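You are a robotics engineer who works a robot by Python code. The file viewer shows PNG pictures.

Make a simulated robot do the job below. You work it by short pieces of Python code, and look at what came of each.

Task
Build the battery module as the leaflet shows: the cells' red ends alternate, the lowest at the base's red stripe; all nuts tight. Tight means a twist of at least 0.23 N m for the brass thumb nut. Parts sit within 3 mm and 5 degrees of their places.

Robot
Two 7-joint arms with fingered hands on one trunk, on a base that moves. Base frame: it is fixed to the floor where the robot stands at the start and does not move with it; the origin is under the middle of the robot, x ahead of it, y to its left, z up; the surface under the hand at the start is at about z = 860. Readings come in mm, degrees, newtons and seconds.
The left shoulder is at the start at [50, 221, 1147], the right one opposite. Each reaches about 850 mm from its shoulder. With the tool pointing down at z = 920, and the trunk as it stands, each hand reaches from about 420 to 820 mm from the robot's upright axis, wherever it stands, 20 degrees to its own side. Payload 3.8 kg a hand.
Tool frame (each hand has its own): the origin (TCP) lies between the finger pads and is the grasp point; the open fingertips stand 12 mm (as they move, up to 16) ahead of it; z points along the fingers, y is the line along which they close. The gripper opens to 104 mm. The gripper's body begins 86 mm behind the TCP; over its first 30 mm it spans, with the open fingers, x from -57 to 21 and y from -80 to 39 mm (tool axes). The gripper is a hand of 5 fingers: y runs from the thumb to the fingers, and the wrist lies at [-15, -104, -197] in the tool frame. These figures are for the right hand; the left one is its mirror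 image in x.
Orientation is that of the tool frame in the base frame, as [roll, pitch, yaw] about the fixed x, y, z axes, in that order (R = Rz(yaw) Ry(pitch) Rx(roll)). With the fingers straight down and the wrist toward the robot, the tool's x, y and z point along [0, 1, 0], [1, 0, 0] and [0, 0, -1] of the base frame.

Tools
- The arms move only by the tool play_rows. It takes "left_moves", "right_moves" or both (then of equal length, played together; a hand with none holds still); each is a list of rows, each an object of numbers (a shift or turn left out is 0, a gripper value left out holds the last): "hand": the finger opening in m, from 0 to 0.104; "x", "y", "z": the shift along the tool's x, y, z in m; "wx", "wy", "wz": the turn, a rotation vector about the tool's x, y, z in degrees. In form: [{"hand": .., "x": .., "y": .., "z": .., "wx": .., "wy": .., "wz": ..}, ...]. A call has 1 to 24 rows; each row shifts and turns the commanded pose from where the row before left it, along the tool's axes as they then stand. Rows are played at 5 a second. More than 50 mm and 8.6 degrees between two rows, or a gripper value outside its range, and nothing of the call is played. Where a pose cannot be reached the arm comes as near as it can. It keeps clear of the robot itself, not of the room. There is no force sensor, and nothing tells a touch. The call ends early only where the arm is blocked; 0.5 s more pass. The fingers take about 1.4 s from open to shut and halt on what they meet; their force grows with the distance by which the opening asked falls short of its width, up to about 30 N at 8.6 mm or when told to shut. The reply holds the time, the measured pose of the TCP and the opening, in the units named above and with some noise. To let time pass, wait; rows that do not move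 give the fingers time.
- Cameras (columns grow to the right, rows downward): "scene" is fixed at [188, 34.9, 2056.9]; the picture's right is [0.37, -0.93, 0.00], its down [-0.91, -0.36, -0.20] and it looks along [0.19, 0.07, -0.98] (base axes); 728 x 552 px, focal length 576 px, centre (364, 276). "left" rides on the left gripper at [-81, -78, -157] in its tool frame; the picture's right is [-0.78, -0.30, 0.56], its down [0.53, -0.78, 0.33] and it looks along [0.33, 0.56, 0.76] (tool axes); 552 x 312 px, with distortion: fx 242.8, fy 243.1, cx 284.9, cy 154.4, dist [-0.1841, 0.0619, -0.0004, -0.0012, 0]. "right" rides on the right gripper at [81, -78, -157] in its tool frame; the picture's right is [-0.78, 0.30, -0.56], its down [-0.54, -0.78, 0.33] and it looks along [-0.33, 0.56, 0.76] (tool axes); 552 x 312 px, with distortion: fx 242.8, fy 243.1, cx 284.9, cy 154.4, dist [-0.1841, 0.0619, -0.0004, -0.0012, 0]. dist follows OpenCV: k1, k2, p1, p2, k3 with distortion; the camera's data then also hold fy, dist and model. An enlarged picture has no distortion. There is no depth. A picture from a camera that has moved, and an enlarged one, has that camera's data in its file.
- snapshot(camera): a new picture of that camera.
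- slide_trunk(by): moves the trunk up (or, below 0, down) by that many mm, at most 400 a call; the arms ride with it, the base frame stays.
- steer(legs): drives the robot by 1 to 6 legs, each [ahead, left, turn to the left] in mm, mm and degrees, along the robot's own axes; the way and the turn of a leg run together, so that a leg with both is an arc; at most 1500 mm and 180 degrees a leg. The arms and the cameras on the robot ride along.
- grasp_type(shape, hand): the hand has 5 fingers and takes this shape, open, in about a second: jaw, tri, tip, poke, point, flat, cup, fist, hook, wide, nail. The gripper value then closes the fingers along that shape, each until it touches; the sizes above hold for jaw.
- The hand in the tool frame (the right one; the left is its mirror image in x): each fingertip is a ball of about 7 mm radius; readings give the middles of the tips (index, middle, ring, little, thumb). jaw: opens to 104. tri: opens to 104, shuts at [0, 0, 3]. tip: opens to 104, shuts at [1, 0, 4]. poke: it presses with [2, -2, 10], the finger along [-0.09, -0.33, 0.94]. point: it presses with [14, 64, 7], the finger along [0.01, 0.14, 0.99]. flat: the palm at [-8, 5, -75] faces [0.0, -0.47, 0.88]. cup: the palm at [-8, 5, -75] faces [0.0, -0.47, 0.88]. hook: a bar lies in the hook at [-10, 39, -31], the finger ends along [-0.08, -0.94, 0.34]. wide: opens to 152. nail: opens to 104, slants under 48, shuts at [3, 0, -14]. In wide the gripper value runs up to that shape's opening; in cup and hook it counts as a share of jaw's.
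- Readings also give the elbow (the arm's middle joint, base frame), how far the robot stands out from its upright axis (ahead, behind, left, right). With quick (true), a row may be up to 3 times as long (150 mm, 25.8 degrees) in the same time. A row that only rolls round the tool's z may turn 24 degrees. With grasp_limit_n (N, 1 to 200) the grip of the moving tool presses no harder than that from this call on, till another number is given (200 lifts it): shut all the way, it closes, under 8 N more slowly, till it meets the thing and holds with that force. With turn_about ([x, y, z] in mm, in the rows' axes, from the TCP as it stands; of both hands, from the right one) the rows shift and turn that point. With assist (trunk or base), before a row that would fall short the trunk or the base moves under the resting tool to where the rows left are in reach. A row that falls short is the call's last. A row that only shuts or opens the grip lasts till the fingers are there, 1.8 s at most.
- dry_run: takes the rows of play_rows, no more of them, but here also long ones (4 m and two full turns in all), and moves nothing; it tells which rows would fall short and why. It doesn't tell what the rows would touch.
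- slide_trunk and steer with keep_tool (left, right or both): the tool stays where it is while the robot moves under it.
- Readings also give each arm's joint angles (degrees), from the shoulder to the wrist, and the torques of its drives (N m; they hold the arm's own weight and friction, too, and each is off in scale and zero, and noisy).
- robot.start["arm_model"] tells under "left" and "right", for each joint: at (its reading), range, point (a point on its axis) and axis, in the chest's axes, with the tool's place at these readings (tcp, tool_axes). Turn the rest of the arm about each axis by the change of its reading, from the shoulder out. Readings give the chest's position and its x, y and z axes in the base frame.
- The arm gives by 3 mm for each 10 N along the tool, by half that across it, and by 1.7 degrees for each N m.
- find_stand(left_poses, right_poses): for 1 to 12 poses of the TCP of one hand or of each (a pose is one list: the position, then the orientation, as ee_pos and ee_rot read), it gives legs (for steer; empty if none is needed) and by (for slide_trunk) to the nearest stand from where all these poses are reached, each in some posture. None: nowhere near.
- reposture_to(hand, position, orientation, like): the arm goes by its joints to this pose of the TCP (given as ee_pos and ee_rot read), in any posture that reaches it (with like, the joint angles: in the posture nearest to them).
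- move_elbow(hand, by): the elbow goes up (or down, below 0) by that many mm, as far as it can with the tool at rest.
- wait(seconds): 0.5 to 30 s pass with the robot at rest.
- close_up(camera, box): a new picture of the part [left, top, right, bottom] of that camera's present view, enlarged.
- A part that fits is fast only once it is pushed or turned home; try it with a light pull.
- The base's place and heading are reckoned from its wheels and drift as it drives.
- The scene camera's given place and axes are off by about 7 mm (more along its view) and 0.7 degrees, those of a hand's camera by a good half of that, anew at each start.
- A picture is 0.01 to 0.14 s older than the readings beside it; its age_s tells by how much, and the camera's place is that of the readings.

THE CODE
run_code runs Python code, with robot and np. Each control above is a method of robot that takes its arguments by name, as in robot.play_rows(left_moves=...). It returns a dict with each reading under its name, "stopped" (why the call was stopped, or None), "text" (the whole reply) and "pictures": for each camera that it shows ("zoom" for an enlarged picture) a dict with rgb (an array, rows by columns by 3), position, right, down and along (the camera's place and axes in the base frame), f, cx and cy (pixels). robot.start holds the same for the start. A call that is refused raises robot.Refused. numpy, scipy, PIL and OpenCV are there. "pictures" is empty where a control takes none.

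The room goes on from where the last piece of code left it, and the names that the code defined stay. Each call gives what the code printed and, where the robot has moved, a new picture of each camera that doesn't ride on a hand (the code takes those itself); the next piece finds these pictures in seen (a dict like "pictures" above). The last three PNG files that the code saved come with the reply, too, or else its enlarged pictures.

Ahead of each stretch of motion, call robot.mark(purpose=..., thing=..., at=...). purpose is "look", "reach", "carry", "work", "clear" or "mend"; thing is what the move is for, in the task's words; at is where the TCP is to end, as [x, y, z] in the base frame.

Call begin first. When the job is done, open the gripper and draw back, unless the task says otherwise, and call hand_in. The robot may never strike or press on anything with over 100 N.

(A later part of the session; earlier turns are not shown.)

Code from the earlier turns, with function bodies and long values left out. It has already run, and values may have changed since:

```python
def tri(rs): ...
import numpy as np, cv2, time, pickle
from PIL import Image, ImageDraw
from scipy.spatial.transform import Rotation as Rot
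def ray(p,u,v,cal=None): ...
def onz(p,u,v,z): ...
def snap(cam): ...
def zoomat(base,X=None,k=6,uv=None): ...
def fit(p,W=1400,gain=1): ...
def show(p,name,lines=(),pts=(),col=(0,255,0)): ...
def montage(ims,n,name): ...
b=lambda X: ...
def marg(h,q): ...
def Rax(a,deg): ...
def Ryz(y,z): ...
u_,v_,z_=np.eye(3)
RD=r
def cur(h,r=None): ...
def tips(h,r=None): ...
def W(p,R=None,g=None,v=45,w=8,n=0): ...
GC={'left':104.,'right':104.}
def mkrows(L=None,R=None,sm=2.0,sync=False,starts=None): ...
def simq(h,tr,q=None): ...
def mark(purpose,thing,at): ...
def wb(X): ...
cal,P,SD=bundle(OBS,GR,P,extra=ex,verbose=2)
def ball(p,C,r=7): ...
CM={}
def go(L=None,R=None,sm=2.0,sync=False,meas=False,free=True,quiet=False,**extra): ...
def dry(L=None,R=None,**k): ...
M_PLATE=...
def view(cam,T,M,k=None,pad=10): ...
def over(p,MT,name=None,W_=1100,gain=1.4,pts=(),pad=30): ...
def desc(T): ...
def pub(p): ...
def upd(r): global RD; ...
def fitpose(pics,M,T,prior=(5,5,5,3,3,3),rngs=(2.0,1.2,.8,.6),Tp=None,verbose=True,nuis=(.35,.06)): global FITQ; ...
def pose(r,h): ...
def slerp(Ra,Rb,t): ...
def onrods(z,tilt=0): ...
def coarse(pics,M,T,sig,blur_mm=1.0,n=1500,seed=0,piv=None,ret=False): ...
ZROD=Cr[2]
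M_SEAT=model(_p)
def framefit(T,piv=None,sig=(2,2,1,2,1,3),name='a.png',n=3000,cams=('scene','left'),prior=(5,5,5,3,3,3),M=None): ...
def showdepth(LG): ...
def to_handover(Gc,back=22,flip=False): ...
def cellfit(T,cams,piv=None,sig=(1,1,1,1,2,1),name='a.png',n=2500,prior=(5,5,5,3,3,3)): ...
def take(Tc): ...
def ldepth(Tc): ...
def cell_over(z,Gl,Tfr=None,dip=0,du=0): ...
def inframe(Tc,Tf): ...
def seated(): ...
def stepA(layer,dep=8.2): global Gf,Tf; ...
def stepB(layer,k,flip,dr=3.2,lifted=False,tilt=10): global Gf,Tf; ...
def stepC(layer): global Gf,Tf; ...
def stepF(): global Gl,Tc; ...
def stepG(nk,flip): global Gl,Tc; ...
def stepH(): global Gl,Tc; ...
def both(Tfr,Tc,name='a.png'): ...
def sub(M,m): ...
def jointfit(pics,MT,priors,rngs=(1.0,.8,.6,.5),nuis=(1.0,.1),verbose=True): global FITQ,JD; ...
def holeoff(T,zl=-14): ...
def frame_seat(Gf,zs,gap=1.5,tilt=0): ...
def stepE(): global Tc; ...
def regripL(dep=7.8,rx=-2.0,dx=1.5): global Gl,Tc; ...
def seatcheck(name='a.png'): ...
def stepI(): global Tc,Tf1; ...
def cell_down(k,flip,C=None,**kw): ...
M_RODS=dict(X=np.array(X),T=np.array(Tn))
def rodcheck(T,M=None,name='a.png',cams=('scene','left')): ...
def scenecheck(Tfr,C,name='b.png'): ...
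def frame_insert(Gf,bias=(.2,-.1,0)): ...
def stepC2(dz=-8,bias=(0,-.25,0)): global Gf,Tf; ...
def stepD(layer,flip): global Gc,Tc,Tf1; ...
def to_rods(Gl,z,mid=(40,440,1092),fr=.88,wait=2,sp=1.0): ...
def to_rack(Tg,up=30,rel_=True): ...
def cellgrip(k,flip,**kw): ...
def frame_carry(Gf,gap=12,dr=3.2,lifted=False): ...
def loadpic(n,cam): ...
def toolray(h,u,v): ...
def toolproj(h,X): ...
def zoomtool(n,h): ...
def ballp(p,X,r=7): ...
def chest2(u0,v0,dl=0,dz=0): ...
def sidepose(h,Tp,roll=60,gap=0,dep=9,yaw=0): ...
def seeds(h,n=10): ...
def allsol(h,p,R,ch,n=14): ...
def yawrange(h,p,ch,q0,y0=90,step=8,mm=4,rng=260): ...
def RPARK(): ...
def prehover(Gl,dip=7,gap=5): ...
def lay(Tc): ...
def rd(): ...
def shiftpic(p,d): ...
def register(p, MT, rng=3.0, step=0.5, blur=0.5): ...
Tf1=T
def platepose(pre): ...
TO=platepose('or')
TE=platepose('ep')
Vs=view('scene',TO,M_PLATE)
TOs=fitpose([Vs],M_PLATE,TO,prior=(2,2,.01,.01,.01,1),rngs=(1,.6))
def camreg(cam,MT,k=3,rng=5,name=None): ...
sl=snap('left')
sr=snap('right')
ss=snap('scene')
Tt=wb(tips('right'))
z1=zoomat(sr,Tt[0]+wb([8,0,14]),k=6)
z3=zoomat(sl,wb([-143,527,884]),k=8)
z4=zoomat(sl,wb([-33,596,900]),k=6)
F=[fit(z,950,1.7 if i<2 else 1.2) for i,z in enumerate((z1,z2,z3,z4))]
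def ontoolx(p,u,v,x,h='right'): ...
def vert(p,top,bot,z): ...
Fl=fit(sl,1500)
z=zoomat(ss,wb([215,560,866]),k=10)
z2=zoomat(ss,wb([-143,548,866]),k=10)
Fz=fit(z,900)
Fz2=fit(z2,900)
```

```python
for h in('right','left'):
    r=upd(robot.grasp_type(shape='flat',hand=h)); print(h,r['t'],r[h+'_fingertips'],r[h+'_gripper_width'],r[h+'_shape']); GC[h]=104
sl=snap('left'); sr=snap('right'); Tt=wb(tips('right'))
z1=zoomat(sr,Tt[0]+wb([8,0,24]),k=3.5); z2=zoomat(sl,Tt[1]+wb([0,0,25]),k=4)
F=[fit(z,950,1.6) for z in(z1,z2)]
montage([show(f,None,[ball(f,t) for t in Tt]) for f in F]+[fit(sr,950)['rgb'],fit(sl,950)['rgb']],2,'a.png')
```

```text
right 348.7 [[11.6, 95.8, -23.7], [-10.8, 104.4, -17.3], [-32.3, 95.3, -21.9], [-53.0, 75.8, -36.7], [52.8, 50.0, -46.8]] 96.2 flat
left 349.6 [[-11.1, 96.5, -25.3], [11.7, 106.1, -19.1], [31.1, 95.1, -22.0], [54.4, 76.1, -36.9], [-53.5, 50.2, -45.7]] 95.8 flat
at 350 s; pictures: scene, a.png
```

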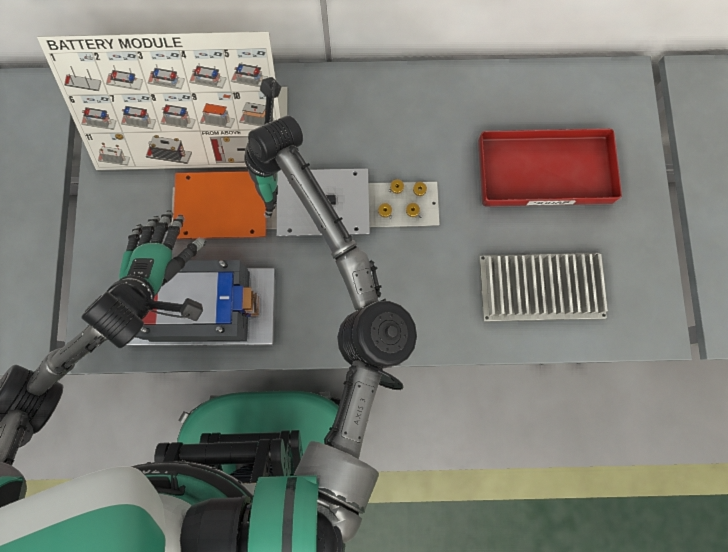

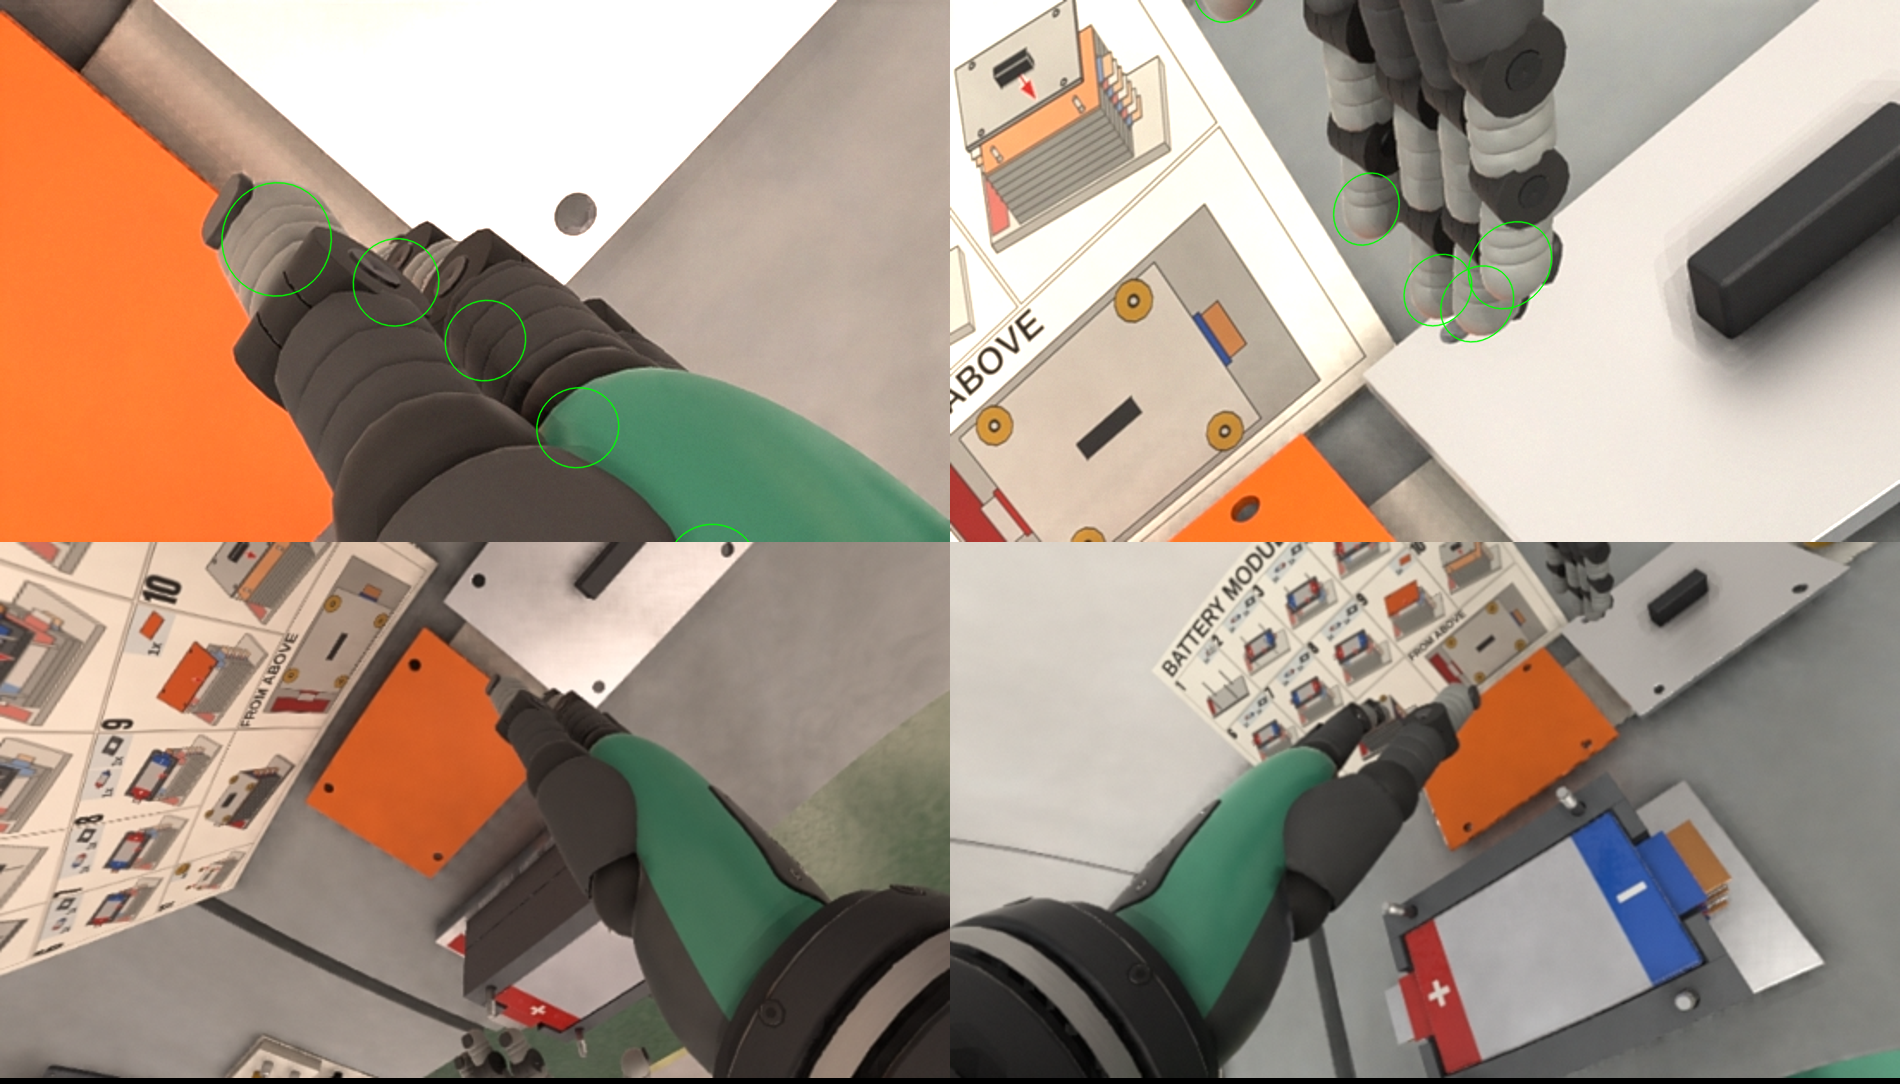

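```python
print('nut thick',vert(Fz,(137,316),(137,336),876.6),vert(Fz,(179,304),(179,323),876.6))
print('bar edge scene',[b(onz(Fz2,1335-900,350,z)).round(1).tolist() for z in(862,866,870)])
TF_={'right':np.array([[11.3,96,-24.5],[-11,105.2,-18.3],[-31.7,95.2,-22]])}; TF_['left']=TF_['right']*[-1,1,1]
def flatpose(h,Tp,slant=12,gap=0,dep=11.5,yaw=3.5):
    s=1 if h=='right' else -1; ex=Tp[1][:,0]*np.sign(Tp[1][0,0])*s; up=Tp[1][:,2]*np.sign(Tp[1][2,2]); a=np.radians(57.7+slant)
    R=Rax(up,s*yaw)@Ryz(ex*np.cos(a)-up*np.sin(a),-up*np.cos(a)-ex*np.sin(a)); sl=np.radians(slant)
    c=Tp[0]+ex*(98+7/np.cos(sl)-(dep-4.2)*np.tan(sl)+gap)-up*dep
    return c-R@TF_[h][1],R
def ftips(h,T,Tp): return ((T[0]+TF_[h]@T[1].T-Tp[0])@Tp[1]).round(1).tolist()
for h in('left','right'): print(h,ftips(h,flatpose(h,TO),TO),ftips(h,flatpose(h,TO,gap=2.5),TO))
def raise_(T,dz): return T[0]+[0,0,dz],T[1]
Lp=flatpose('left',TO,gap=4); Rp=flatpose('right',TO,gap=2.5); pl,Rl=CM['left']; pr,Rr=CM['right']
wl=[W(pl+[0,25,35],slerp(Rl,Lp[1],.18),v=22,w=7),W(Lp[0]+[0,-45,130],slerp(Rl,Lp[1],.85),v=28,w=7),W(Lp[0]+[0,-5,70],Lp[1],v=24,w=6),W(*raise_(Lp,32),v=16)]
wr=[W(Rp[0]+[-2.5,-2,80],Rp[1],v=8,w=2),W(Rp[0]+[-2.5,-2,34],Rp[1],v=8)]
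kw,trs=mkrows(wl,wr,starts=CM,sync=True)
for h in trs:
    Q,E=simq(h,trs[h][1]); print(h,len(Q),Q[-1].round(0),min(marg(h,q) for q in Q).round(0),np.abs(np.diff(Q,axis=0)).max().round(0),E.max().round(1))
for p,R,g in trs['left'][1]: print((p+np.array(RD['left_fingertips'])@R.T)[[1,3,4]].round(0).tolist())
dry(wl,wr,sync=True);
```

```text
nut thick (array([159.1, 563.1, 876.6]), np.float64(10.59)) (array([166.5, 565.1, 876.6]), np.float64(9.92))
bar edge scene [[-147.1, 547.7, 862.0], [-146.5, 546.5, 866.0], [-145.8, 545.3, 870.0]]
left [[-104.9, 22.4, -0.7], [-103.6, -0.0, -11.5], [-104.9, -20.7, -0.8]] [[-107.4, 22.4, -0.7], [-106.1, -0.0, -11.5], [-107.4, -20.7, -0.8]]
right [[104.9, 22.4, -0.7], [103.6, 0.0, -11.5], [104.9, -20.7, -0.8]] [[107.4, 22.4, -0.7], [106.1, 0.0, -11.5], [107.4, -20.7, -0.8]]
left 21 [ 66.   3. -19.  33.  51. -93.  96.] 2.0 10.0 0.0
right 21 [ 73.  17. -62.  39.  93. -81. 102.] 27.0 2.0 0.0
[[-296.0, 514.0, 1086.0], [-339.0, 485.0, 1104.0], [-232.0, 457.0, 1115.0]]
[[-303.0, 520.0, 1090.0], [-345.0, 489.0, 1107.0], [-237.0, 469.0, 1123.0]]
[[-313.0, 527.0, 1094.0], [-353.0, 494.0, 1111.0], [-245.0, 485.0, 1134.0]]
[[-322.0, 535.0, 1094.0], [-360.0, 499.0, 1111.0], [-253.0, 500.0, 1140.0]]
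[[-331.0, 543.0, 1087.0], [-368.0, 505.0, 1104.0], [-263.0, 517.0, 1140.0]]
[[-341.0, 550.0, 1078.0], [-375.0, 510.0, 1096.0], [-273.0, 534.0, 1136.0]]
[[-349.0, 556.0, 1069.0], [-380.0, 515.0, 1087.0], [-284.0, 549.0, 1131.0]]
[[-356.0, 562.0, 1060.0], [-385.0, 519.0, 1079.0], [-294.0, 564.0, 1126.0]]
[[-362.0, 566.0, 1051.0], [-388.0, 522.0, 1072.0], [-305.0, 577.0, 1120.0]]
[[-366.0, 570.0, 1043.0], [-391.0, 525.0, 1065.0], [-315.0, 590.0, 1114.0]]
[[-370.0, 573.0, 1035.0], [-392.0, 527.0, 1058.0], [-324.0, 601.0, 1107.0]]
[[-372.0, 575.0, 1028.0], [-392.0, 529.0, 1052.0], [-333.0, 612.0, 1100.0]]
[[-374.0, 577.0, 1021.0], [-390.0, 532.0, 1047.0], [-342.0, 621.0, 1093.0]]
[[-373.0, 579.0, 1013.0], [-388.0, 534.0, 1042.0], [-350.0, 630.0, 1084.0]]
[[-371.0, 582.0, 999.0], [-384.0, 538.0, 1029.0], [-355.0, 638.0, 1067.0]]
[[-368.0, 586.0, 977.0], [-380.0, 543.0, 1009.0], [-359.0, 647.0, 1043.0]]
[[-365.0, 591.0, 955.0], [-375.0, 548.0, 989.0], [-361.0, 655.0, 1019.0]]
[[-362.0, 595.0, 937.0], [-372.0, 552.0, 971.0], [-363.0, 660.0, 999.0]]
[[-362.0, 597.0, 921.0], [-371.0, 555.0, 955.0], [-363.0, 662.0, 983.0]]
[[-362.0, 598.0, 910.0], [-371.0, 556.0, 944.0], [-363.0, 664.0, 971.0]]
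[[-362.0, 599.0, 906.0], [-371.0, 557.0, 940.0], [-363.0, 664.0, 967.0]]
rows 21 ['every row is in reach']
at 350 s; pictures: scene
```

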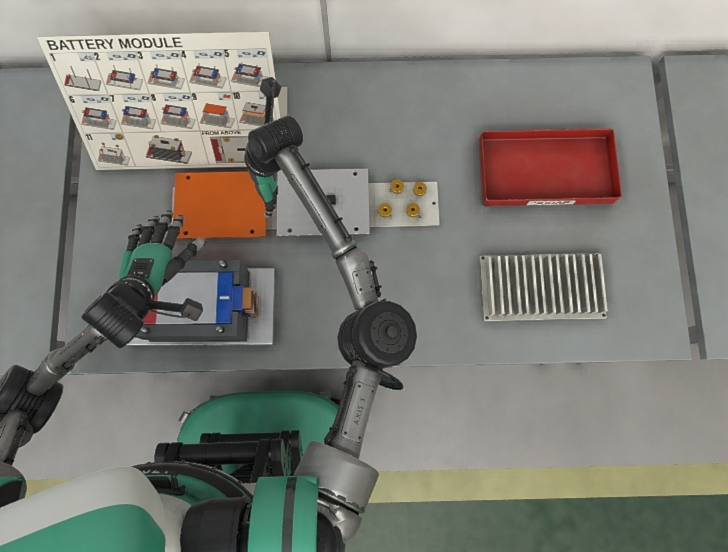

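```python
mark('reach','orange plate',Lp[0])
go(wl,wr,sync=True)
def handreg(cam,MT,name=None,rng=4):
    Mall=dict(X=np.vstack([T[0]+M_['X']@T[1].T for M_,T in MT])); v=view(cam,(np.zeros(3),np.eye(3)),Mall,k=3)
    d=register(v,MT,rng=rng,step=.7,blur=.7); v2=shiftpic(v,d)
    jointfit([v2],MT,[(.01,.01,.01,.002,.002,.002)]*len(MT),rngs=(1.2,.8,.6,.5),nuis=(2,.15)); dk=JD[2][0]; c0=MT[0][1][0]
    Rk=Rot.from_rotvec(np.radians(dk[3:])).as_matrix(); p,R=cur(cam); T=(c0+Rk.T@(p+d-c0-dk[:3]),Rk.T@R)
    print(cam,'true-read',(T[0]-p).round(2),'true-cmd',(T[0]-CM[cam][0]).round(2),'rot',(-dk[3:]).round(2))
    return T,over(shiftpic(v2,-dk[:3]),MT,name,W_=900)
TL,i1=handreg('left',[(M_PLATE,TO),(M_PLATE,TE)]); TR,i2=handreg('right',[(M_PLATE,TO),(M_PLATE,TE)]); montage([i1,i2],2,'a.png')
print(ftips('left',TL,TO),ftips('right',TR,TO)); print(RD['left_fingertips'],RD['right_fingertips'])
```

```text
left rows 21 t 354.3 at [-307.3  606.9  998.3] err [-0.74  0.23 -0.12] [-0.08 -0.11  0.19] m-c [-0.2  0.1  0. ] g 95.8 q [68, 7, -32, 33, 65, -90, 98]
right rows 21 t 354.3 at [-203.3  603.9  999.3] err [ 0.54  0.27 -1.13] [ 0.16 -0.26 -0.  ] m-c [ 0.2  0.1 -0.5] g 96.2 q [73, 17, -61, 39, 93, -82, 102]
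joint [('left', 0, 170, '1.00'), ('left', 1, 161, '0.96')] cost 28.6 dk [[-0.16, -0.52, 0.47, 0.17, -0.01, 0.12]]
left true-read [ 1.4   1.47 -0.49] true-cmd [ 1.22  1.62 -0.48] rot [-0.17  0.01 -0.12]
joint [('right', 0, 168, '1.00'), ('right', 1, 138, '0.84')] cost 30.8 dk [[-0.39, -0.07, -0.14, -0.12, -0.05, 0.19]]
right true-read [ 0.32  2.25 -1.39] true-cmd [ 0.49  2.33 -1.93] rot [ 0.12  0.05 -0.19]
[[-108.1, 23.7, 30.5], [-106.8, 1.2, 19.8], [-108.1, -19.4, 30.6]] [[106.1, 23.1, 31.0], [104.8, 0.8, 20.1], [105.9, -19.9, 30.7]]
[[-11.1, 96.5, -25.3], [11.7, 106.1, -19.1], [33.5, 97.5, -23.6], [55.3, 76.5, -36.2], [-39.8, 55.5, -46.7]] [[11.6, 95.8, -23.7], [-11.4, 105.7, -18.9], [-31.8, 97.6, -23.6], [-54.8, 75.9, -36.3], [39.6, 56.6, -47.3]]
at 354 s; pictures: scene, a.png
```

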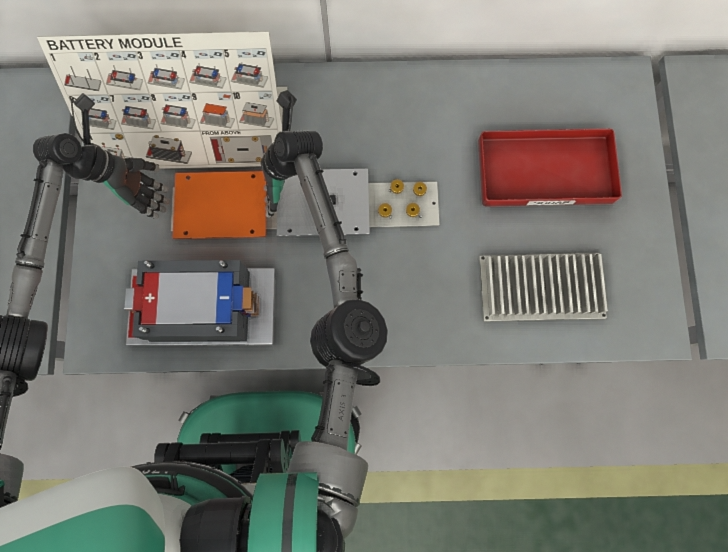

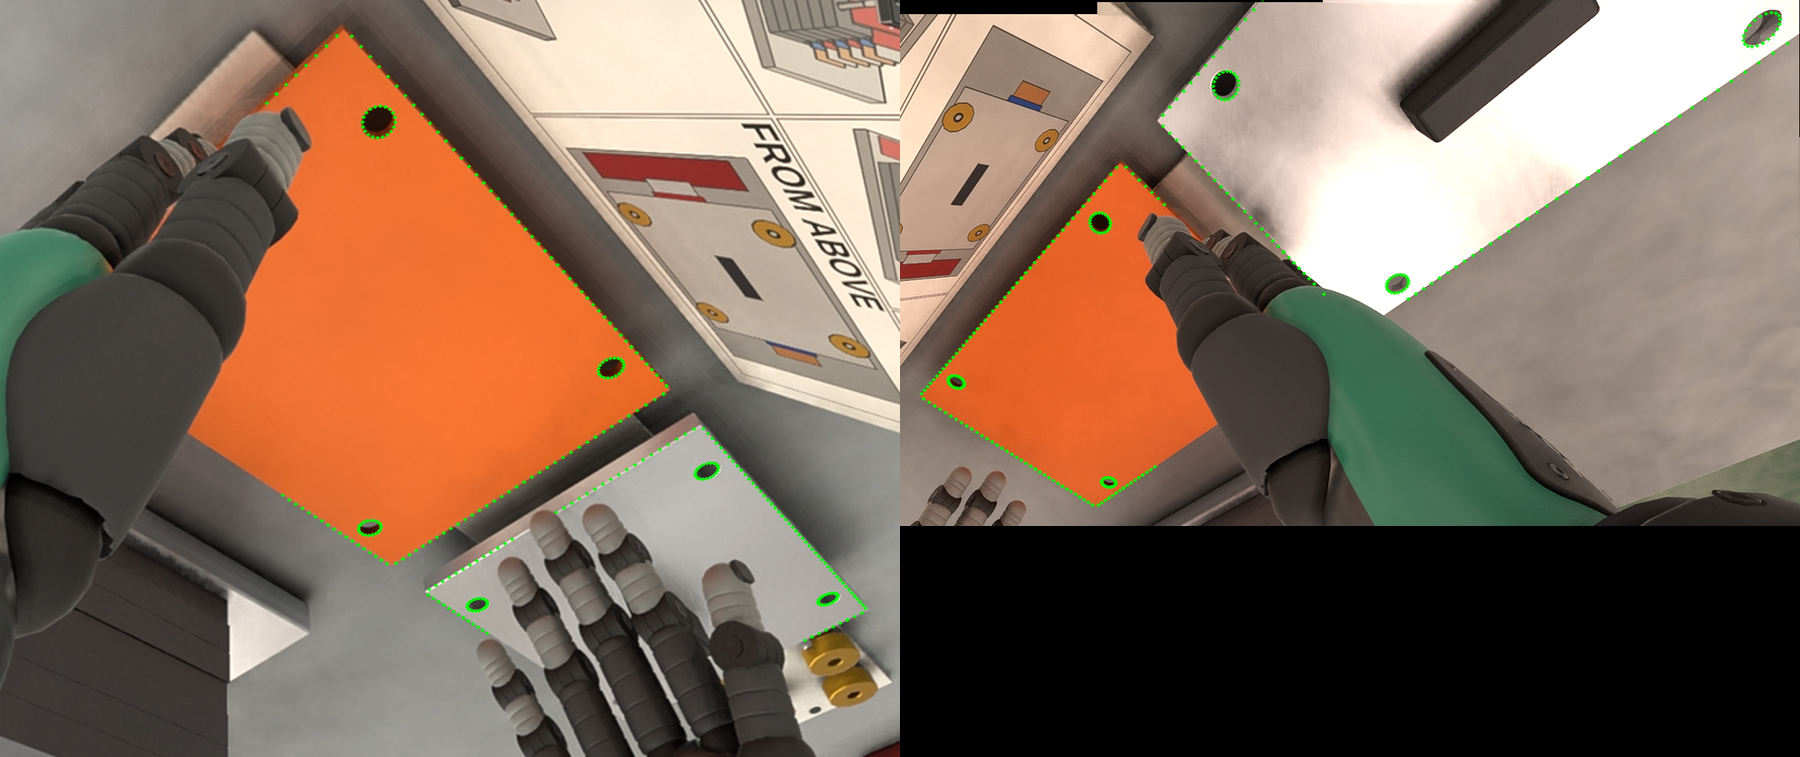

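```python
TF_={'right':np.array([[11.4,96.2,-24.5],[-11.4,105.8,-19],[-32.5,97.3,-23.4]])}; TF_['left']=TF_['right']*[-1,1,1]
def cmdfor(h,Tt,Ttrue):
    # commanded pose that brings the hand from its measured true pose to Tt
    p,R=CM[h]; return p+Tt[0]-Ttrue[0],Tt[1]@Ttrue[1].T@R
FY=1.5
Lt=flatpose('left',TO,gap=4.5,dep=10.8,yaw=FY); Rt=flatpose('right',TO,gap=4.2,dep=10.8,yaw=FY); print(ftips('left',Lt,TO),ftips('right',Rt,TO))
Lc=cmdfor('left',Lt,TL); Rc=cmdfor('right',Rt,TR)
go([W(Lc[0]+[0,0,21],Lc[1],v=6),W(Lc[0],v=6)],[W(Rc[0]+[0,0,21],Rc[1],v=6),W(Rc[0],v=6)],sync=True)
TL,i1=handreg('left',[(M_PLATE,TO),(M_PLATE,TE)]); TR,i2=handreg('right',[(M_PLATE,TO),(M_PLATE,TE)])
print(ftips('left',TL,TO),ftips('right',TR,TO)); print(RD['left_fingertips'],RD['right_fingertips']); print(RD['left_joint torques'],RD['right_joint torques'])
def crossview(name='a.png',Ts=None):
    ims=[]
    for cam,h in(('right','left'),('left','right')):
        T=(Ts or {}).get(h) or cur(h); Tt=wb(T[0]+np.array(RD[h+'_fingertips'])@T[1].T); z=fit(zoomat(snap(cam),Tt[1]+[0,0,8],k=5),950,1.4); ims.append(show(z,None,[ball(z,t) for t in Tt[:3]]))
    s=snap('scene')
    for h in('left','right'): ims.append(fit(zoomat(s,wb(tips(h)[1]),k=10),720,1.3)['rgb'])
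    montage(ims,2,name)
crossview(Ts={'left':TL,'right':TR})
```

```text
[[-109.5, 22.8, 0.1], [-108.3, 0.0, -10.8], [-110.0, -21.1, -1.3]] [[109.2, 22.8, 0.1], [108.0, -0.0, -10.8], [109.7, -21.1, -1.3]]
left rows 8 t 356.5 at [-309.5  607.1  967.4] err [-1.66 -0.18 -0.46] [-0.15 -0.12 -0.14] m-c [-1.2 -0.1 -0.2] g 95.8 q [66, 7, -32, 32, 64, -86, 97]
right rows 8 t 356.5 at [-201.2  604.8  968.8] err [-0.66 -0.73 -0.53] [-0.14  0.24 -0.02] m-c [-0.3 -0.4 -0.3] g 96.2 q [71, 16, -61, 36, 92, -79, 101]
joint [('left', 0, 171, '0.99'), ('left', 1, 125, '0.94')] cost 26.2 dk [[0.5, -0.04, -0.02, 0.27, -0.03, 0.12]]
left true-read [2.86 1.05 1.5 ] true-cmd [1.65 0.97 1.27] rot [-0.27  0.03 -0.12]
joint [('right', 0, 169, '1.00'), ('right', 1, 83, '0.95')] cost 17.9 dk [[1.28, 0.09, 1.28, -0.18, -0.03, 0.15]]
right true-read [ 1.39  2.81 -1.29] true-cmd [ 1.05  2.39 -1.57] rot [ 0.18  0.03 -0.15]
[[-109.4, 22.0, 1.5], [-108.2, -0.9, -9.3], [-110.0, -21.9, 0.3]] [[108.9, 22.4, -0.1], [107.7, -0.5, -11.0], [109.5, -21.5, -1.4]]
[[-11.1, 96.5, -25.3], [11.7, 106.1, -19.1], [33.5, 97.5, -23.6], [55.3, 76.5, -36.2], [-39.8, 55.5, -46.7]] [[11.6, 95.8, -23.7], [-11.3, 104.4, -17.9], [-31.8, 97.6, -23.6], [-54.4, 75.1, -36.3], [39.6, 56.6, -47.3]]
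[20.58, -0.41, 2.46, 5.47, 0.41, 0.17, 0.05] [16.3, 1.44, 4.22, 1.9, 0.15, 0.05, -0.25]
at 356 s; pictures: scene, a.png
```

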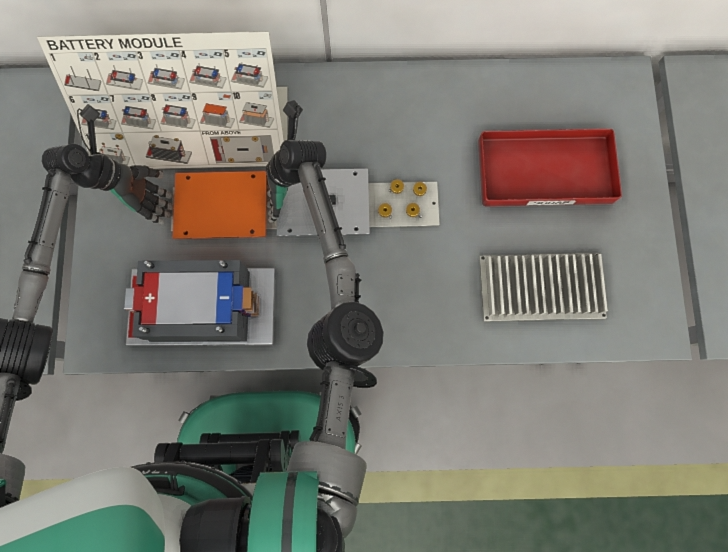

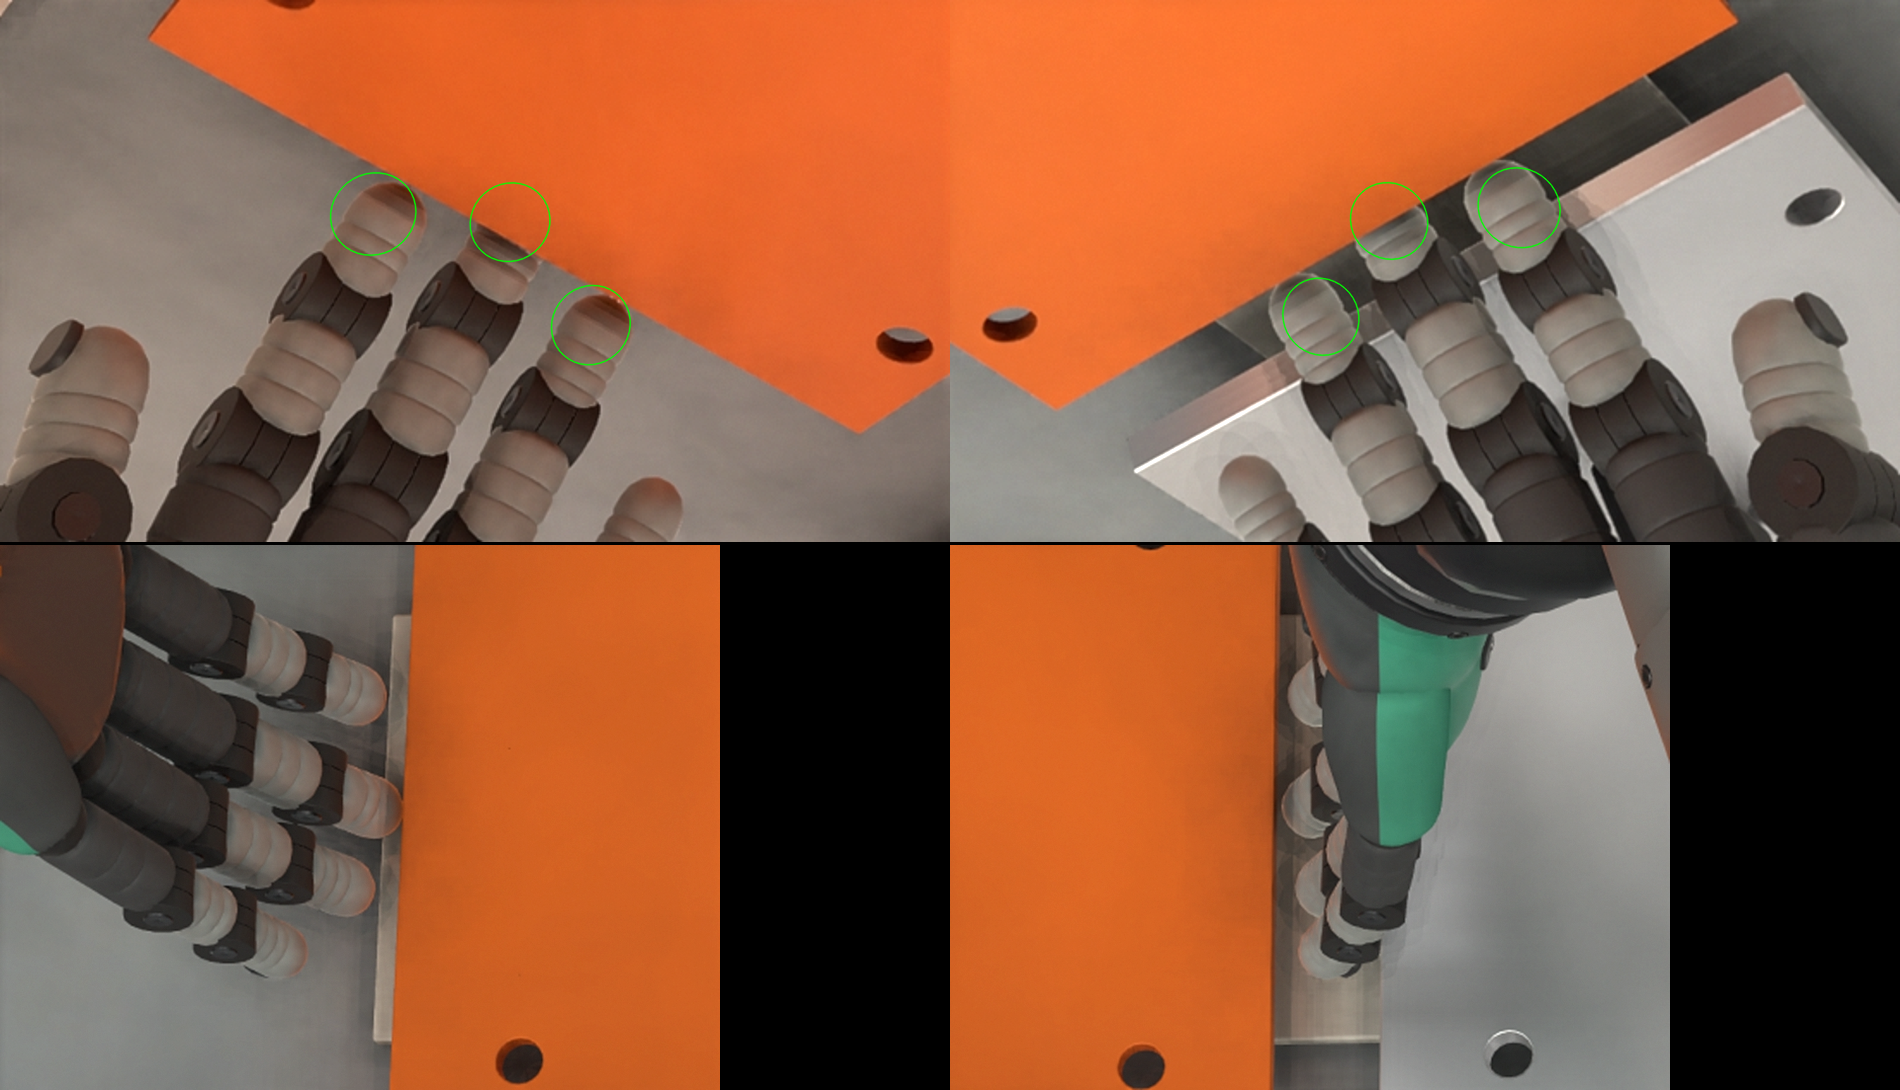

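```python
Lt=flatpose('left',TO,gap=-4,dep=11.4,yaw=FY); Rt=flatpose('right',TO,gap=-4,dep=11.4,yaw=FY)
Lc=cmdfor('left',Lt,TL); Rc=cmdfor('right',Rt,TR); print(Lc[0]-CM['left'][0],Rc[0]-CM['right'][0])
t0={h:np.array(RD[h+'_fingertips']) for h in CM}; q0={h:np.array(RD[h+'_joint torques']) for h in CM}
go([W(Lc[0]*.5+CM['left'][0]*.5+[0,0,-.8],n=1.5),W(*Lc,n=2.5)],[W(*Rc,n=4)],sync=True,free=False)
def sq():
    for h in('left','right'):
        d=np.array(RD[h+'_fingertips'])-t0[h]; print(h,'give',(d[:3]@np.array([0,.535,-.845])).round(1),'dtau',(np.array(RD[h+'_joint torques'])-q0[h]).round(2))
sq()
Tp,V=framefit(TO,M=M_PLATE,cams=('scene',),sig=(1,1,.01,.01,.01,.5),name=None,prior=(5,5,.01,.01,.01,3))
TL,i1=handreg('left',[(M_PLATE,Tp),(M_PLATE,TE)]); TR,i2=handreg('right',[(M_PLATE,Tp),(M_PLATE,TE)]); print(ftips('left',TL,Tp),ftips('right',TR,Tp))
crossview(Ts={'left':TL,'right':TR})
```

```text
[ 8.64  0.66 -2.12] [-8.57  0.33 -0.71]
left rows 6 t 358.4 at [-300.7  607.2  965.7] err [-1.04 -0.63  0.18] [0.08 0.35 0.3 ] m-c [-1.  -0.6  0.2] g 0.0 q [65, 6, -32, 34, 63, -85, 99]
right rows 6 t 358.4 at [-208.2  604.8  968.2] err [ 1.2  -0.71 -0.21] [ 0.28 -0.52 -0.15] m-c [ 1.2 -0.7 -0.2] g 0.0 q [71, 15, -61, 37, 91, -78, 102]
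left give [-0.2  0.   0.6] dtau [-0.8  -1.66  0.4   0.18  0.58  0.15 -0.13]
right give [3.2 3.5 0. ] dtau [-0.28 -2.44  0.31  1.87  0.91  0.44  0.03]
fit [('scene', 192, 'in 0.99')] sd [0.03 0.02 0.01 0.01 0.01 0.02] dk []
p [-252.74  599.5   885.59] rpy [-0.01  0.01 -0.64]
joint [('left', 0, 163, '0.99'), ('left', 1, 121, '0.96')] cost 22.4 dk [[1.3, -0.72, -1.28, 0.18, -0.08, 0.16]]
left true-read [1.44 1.61 0.57] true-cmd [0.4  0.97 0.74] rot [-0.18  0.08 -0.16]
joint [('right', 0, 162, '1.00'), ('right', 1, 103, '0.94')] cost 21.9 dk [[0.36, 0.56, 0.47, -0.04, -0.08, 0.11]]
right true-read [ 0.97  1.91 -1.28] true-cmd [ 2.17  1.2  -1.49] rot [ 0.04  0.08 -0.11]
[[-103.5, 21.6, -0.5], [-102.2, -1.2, -11.5], [-103.7, -22.3, -2.1]] [[102.3, 20.9, 0.2], [101.1, -1.9, -10.8], [102.8, -23.0, -1.4]]
at 358 s; pictures: scene, a.png
```

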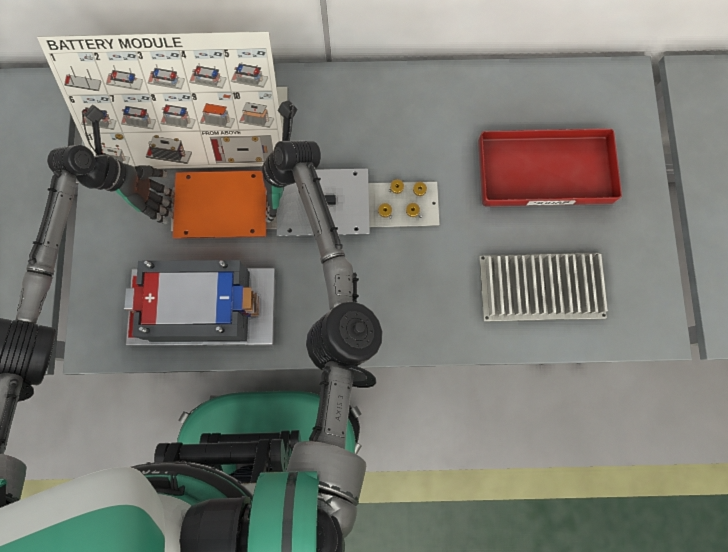

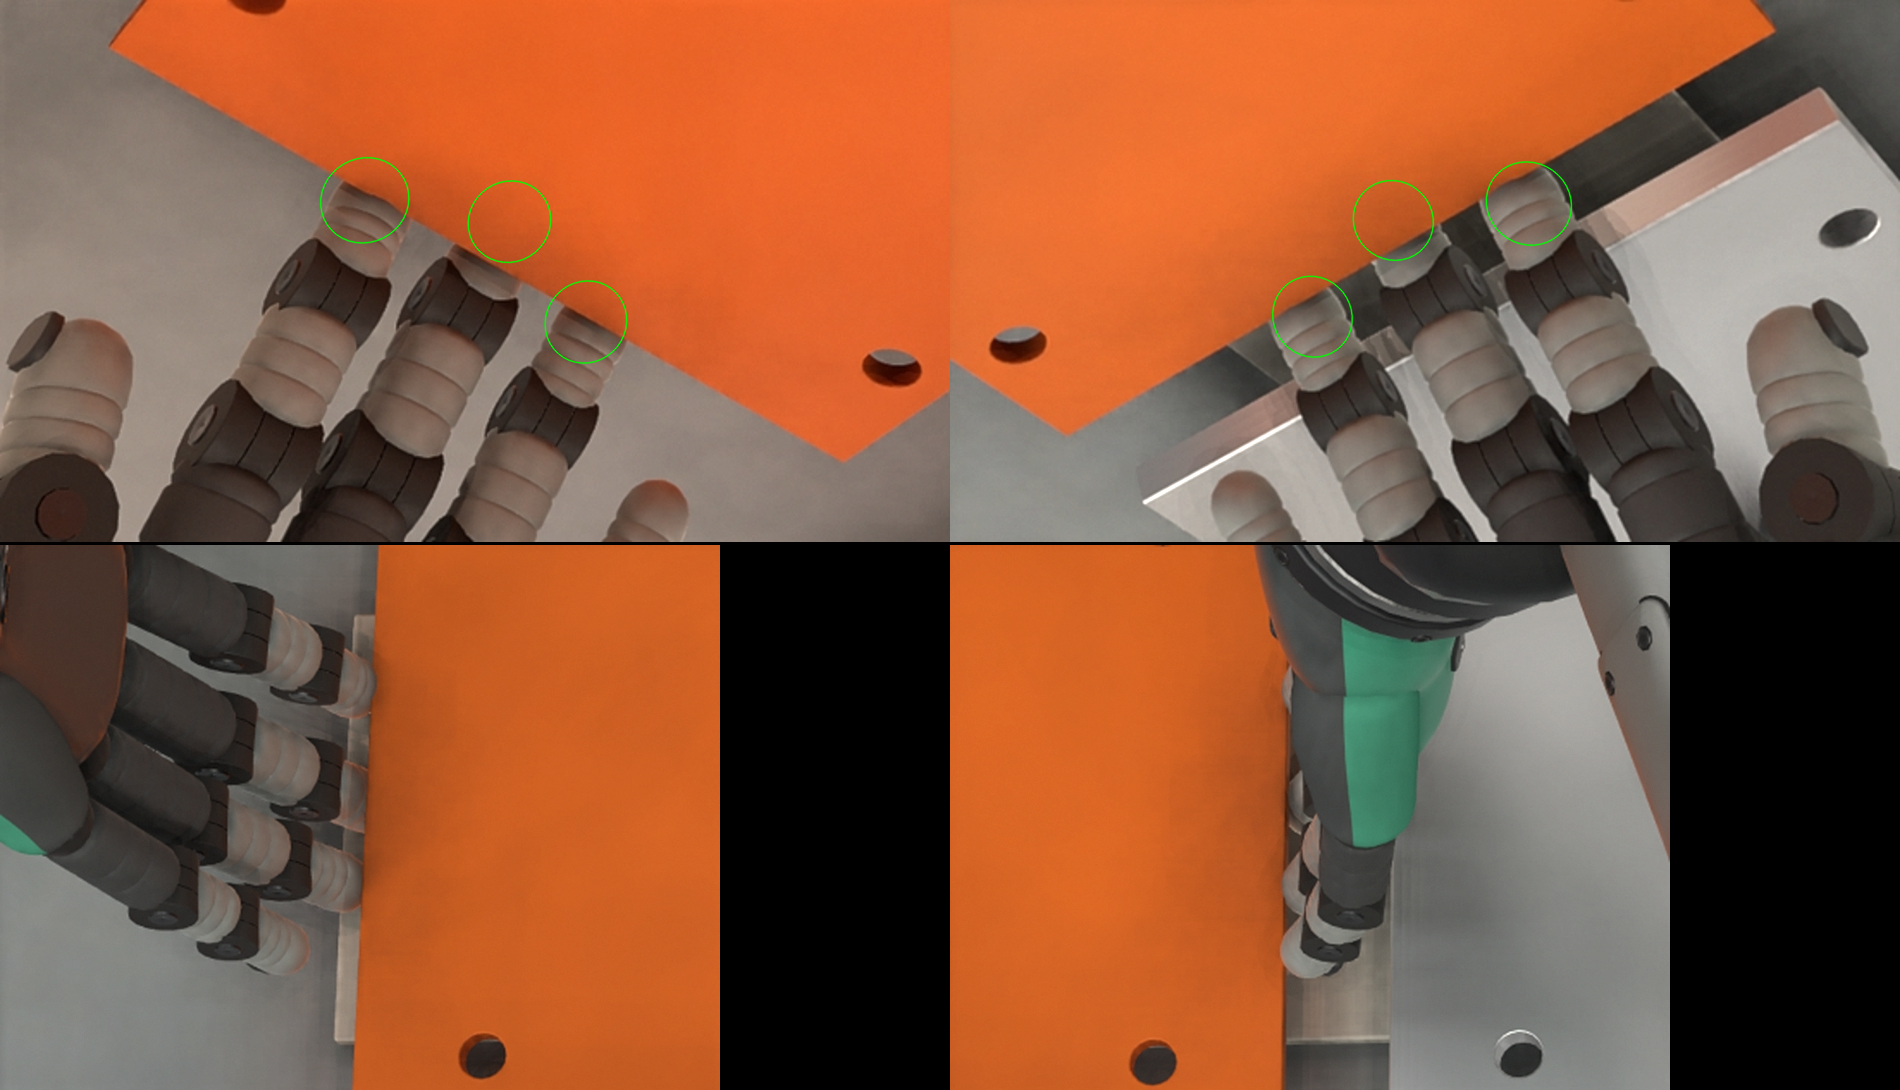

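```python
pl,Rl=CM['left']; pr,Rr=CM['right']; ex=Tp[1][:,0]
mark('carry','orange plate',flatpose('left',onrods(995))[0])
go([W(pl+ex*2.5,n=1.5),W(None,n=1),W(pl+ex*2.5+[0,0,14],v=5)],[W(pr-ex*2.5+[0,.5,0],n=1.5),W(None,n=1),W(pr-ex*2.5+[0,.5,14],v=5)],sync=True,free=False); sq()
def platefit(T0,sig=(1.5,1.5,2,2,1.5,1),cams=('scene','left','right'),name='a.png',MTref=None,n=2500):
    V=[view(c,T0,M_PLATE) for c in cams]
    V=[v if v['cam']=='scene' else shiftpic(v,OFF[v['cam']]) for v in V]
    best=None
    for s in range(3):
        T=coarse(V,M_PLATE,T0,np.array(sig)*(1+.5*s),n=n,seed=s); T=fitpose(V,M_PLATE,T,(5,5,5,3,3,3),nuis=(.8,.1))
        if best is None or np.mean(FITQ)>best[0]: best=(np.mean(FITQ),T,list(FITQ))
        if min(FITQ)>.85: break
    T=best[1]; print(desc(T))
    if name: montage([over(v,[(M_PLATE,T)],W_=640) for v in V],3,name)
    return T,V
OFF={'left':np.array([1.6,1.3,.5]),'right':np.array([1.0,2.3,-1.3])}
Tp,V=platefit((Tp[0]+[0,0,14],Tp[1]))
def truepose(h): p,R=cur(h); return p+OFF[h],R
print(ftips('left',truepose('left'),Tp),ftips('right',truepose('right'),Tp))
crossview('b.png',Ts={h:truepose(h) for h in CM})
```

```text
left rows 8 t 360.5 at [-300.3  607.5  978.5] err [-3.11 -0.36 -1.01] [-0.    0.72  0.09] m-c [-3.1 -0.4 -1. ] g 0.0 q [65, 7, -32, 36, 63, -87, 100]
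right rows 8 t 360.5 at [-209.6  606.9  982.3] err [ 2.35  0.82 -0.07] [ 0.14 -0.81 -0.03] m-c [ 2.4  0.8 -0.1] g 96.3 q [72, 16, -61, 39, 91, -79, 104]
left give [1.4 1.3 0.1] dtau [ 0.09 -2.75  0.28  0.71  1.09  0.2  -0.02]
right give [2.7 4.9 2. ] dtau [ 1.05 -3.75  0.96  2.26  1.43  0.48  0.02]
fit [('scene', 193, 'in 0.99'), ('left', 160, 'in 1.00'), ('right', 162, 'in 1.00')] sd [0.1  0.12 0.35 0.04 0.05 0.02] dk [[-1.09, 0.44, -0.54, 0.02, 0.06, 0.03], [0.18, 0.62, 0.88, -0.23, -0.04, 0.18]]
p [-253.    599.46  897.16] rpy [-3.85  0.3  -0.1 ]
[[-102.8, 22.7, 2.0], [-101.7, 0.7, -10.6], [-103.4, -21.0, -2.6]] [[101.9, 22.1, 5.1], [100.7, 0.1, -7.3], [102.1, -21.6, 0.8]]
at 361 s; pictures: scene, a.png, b.png
```

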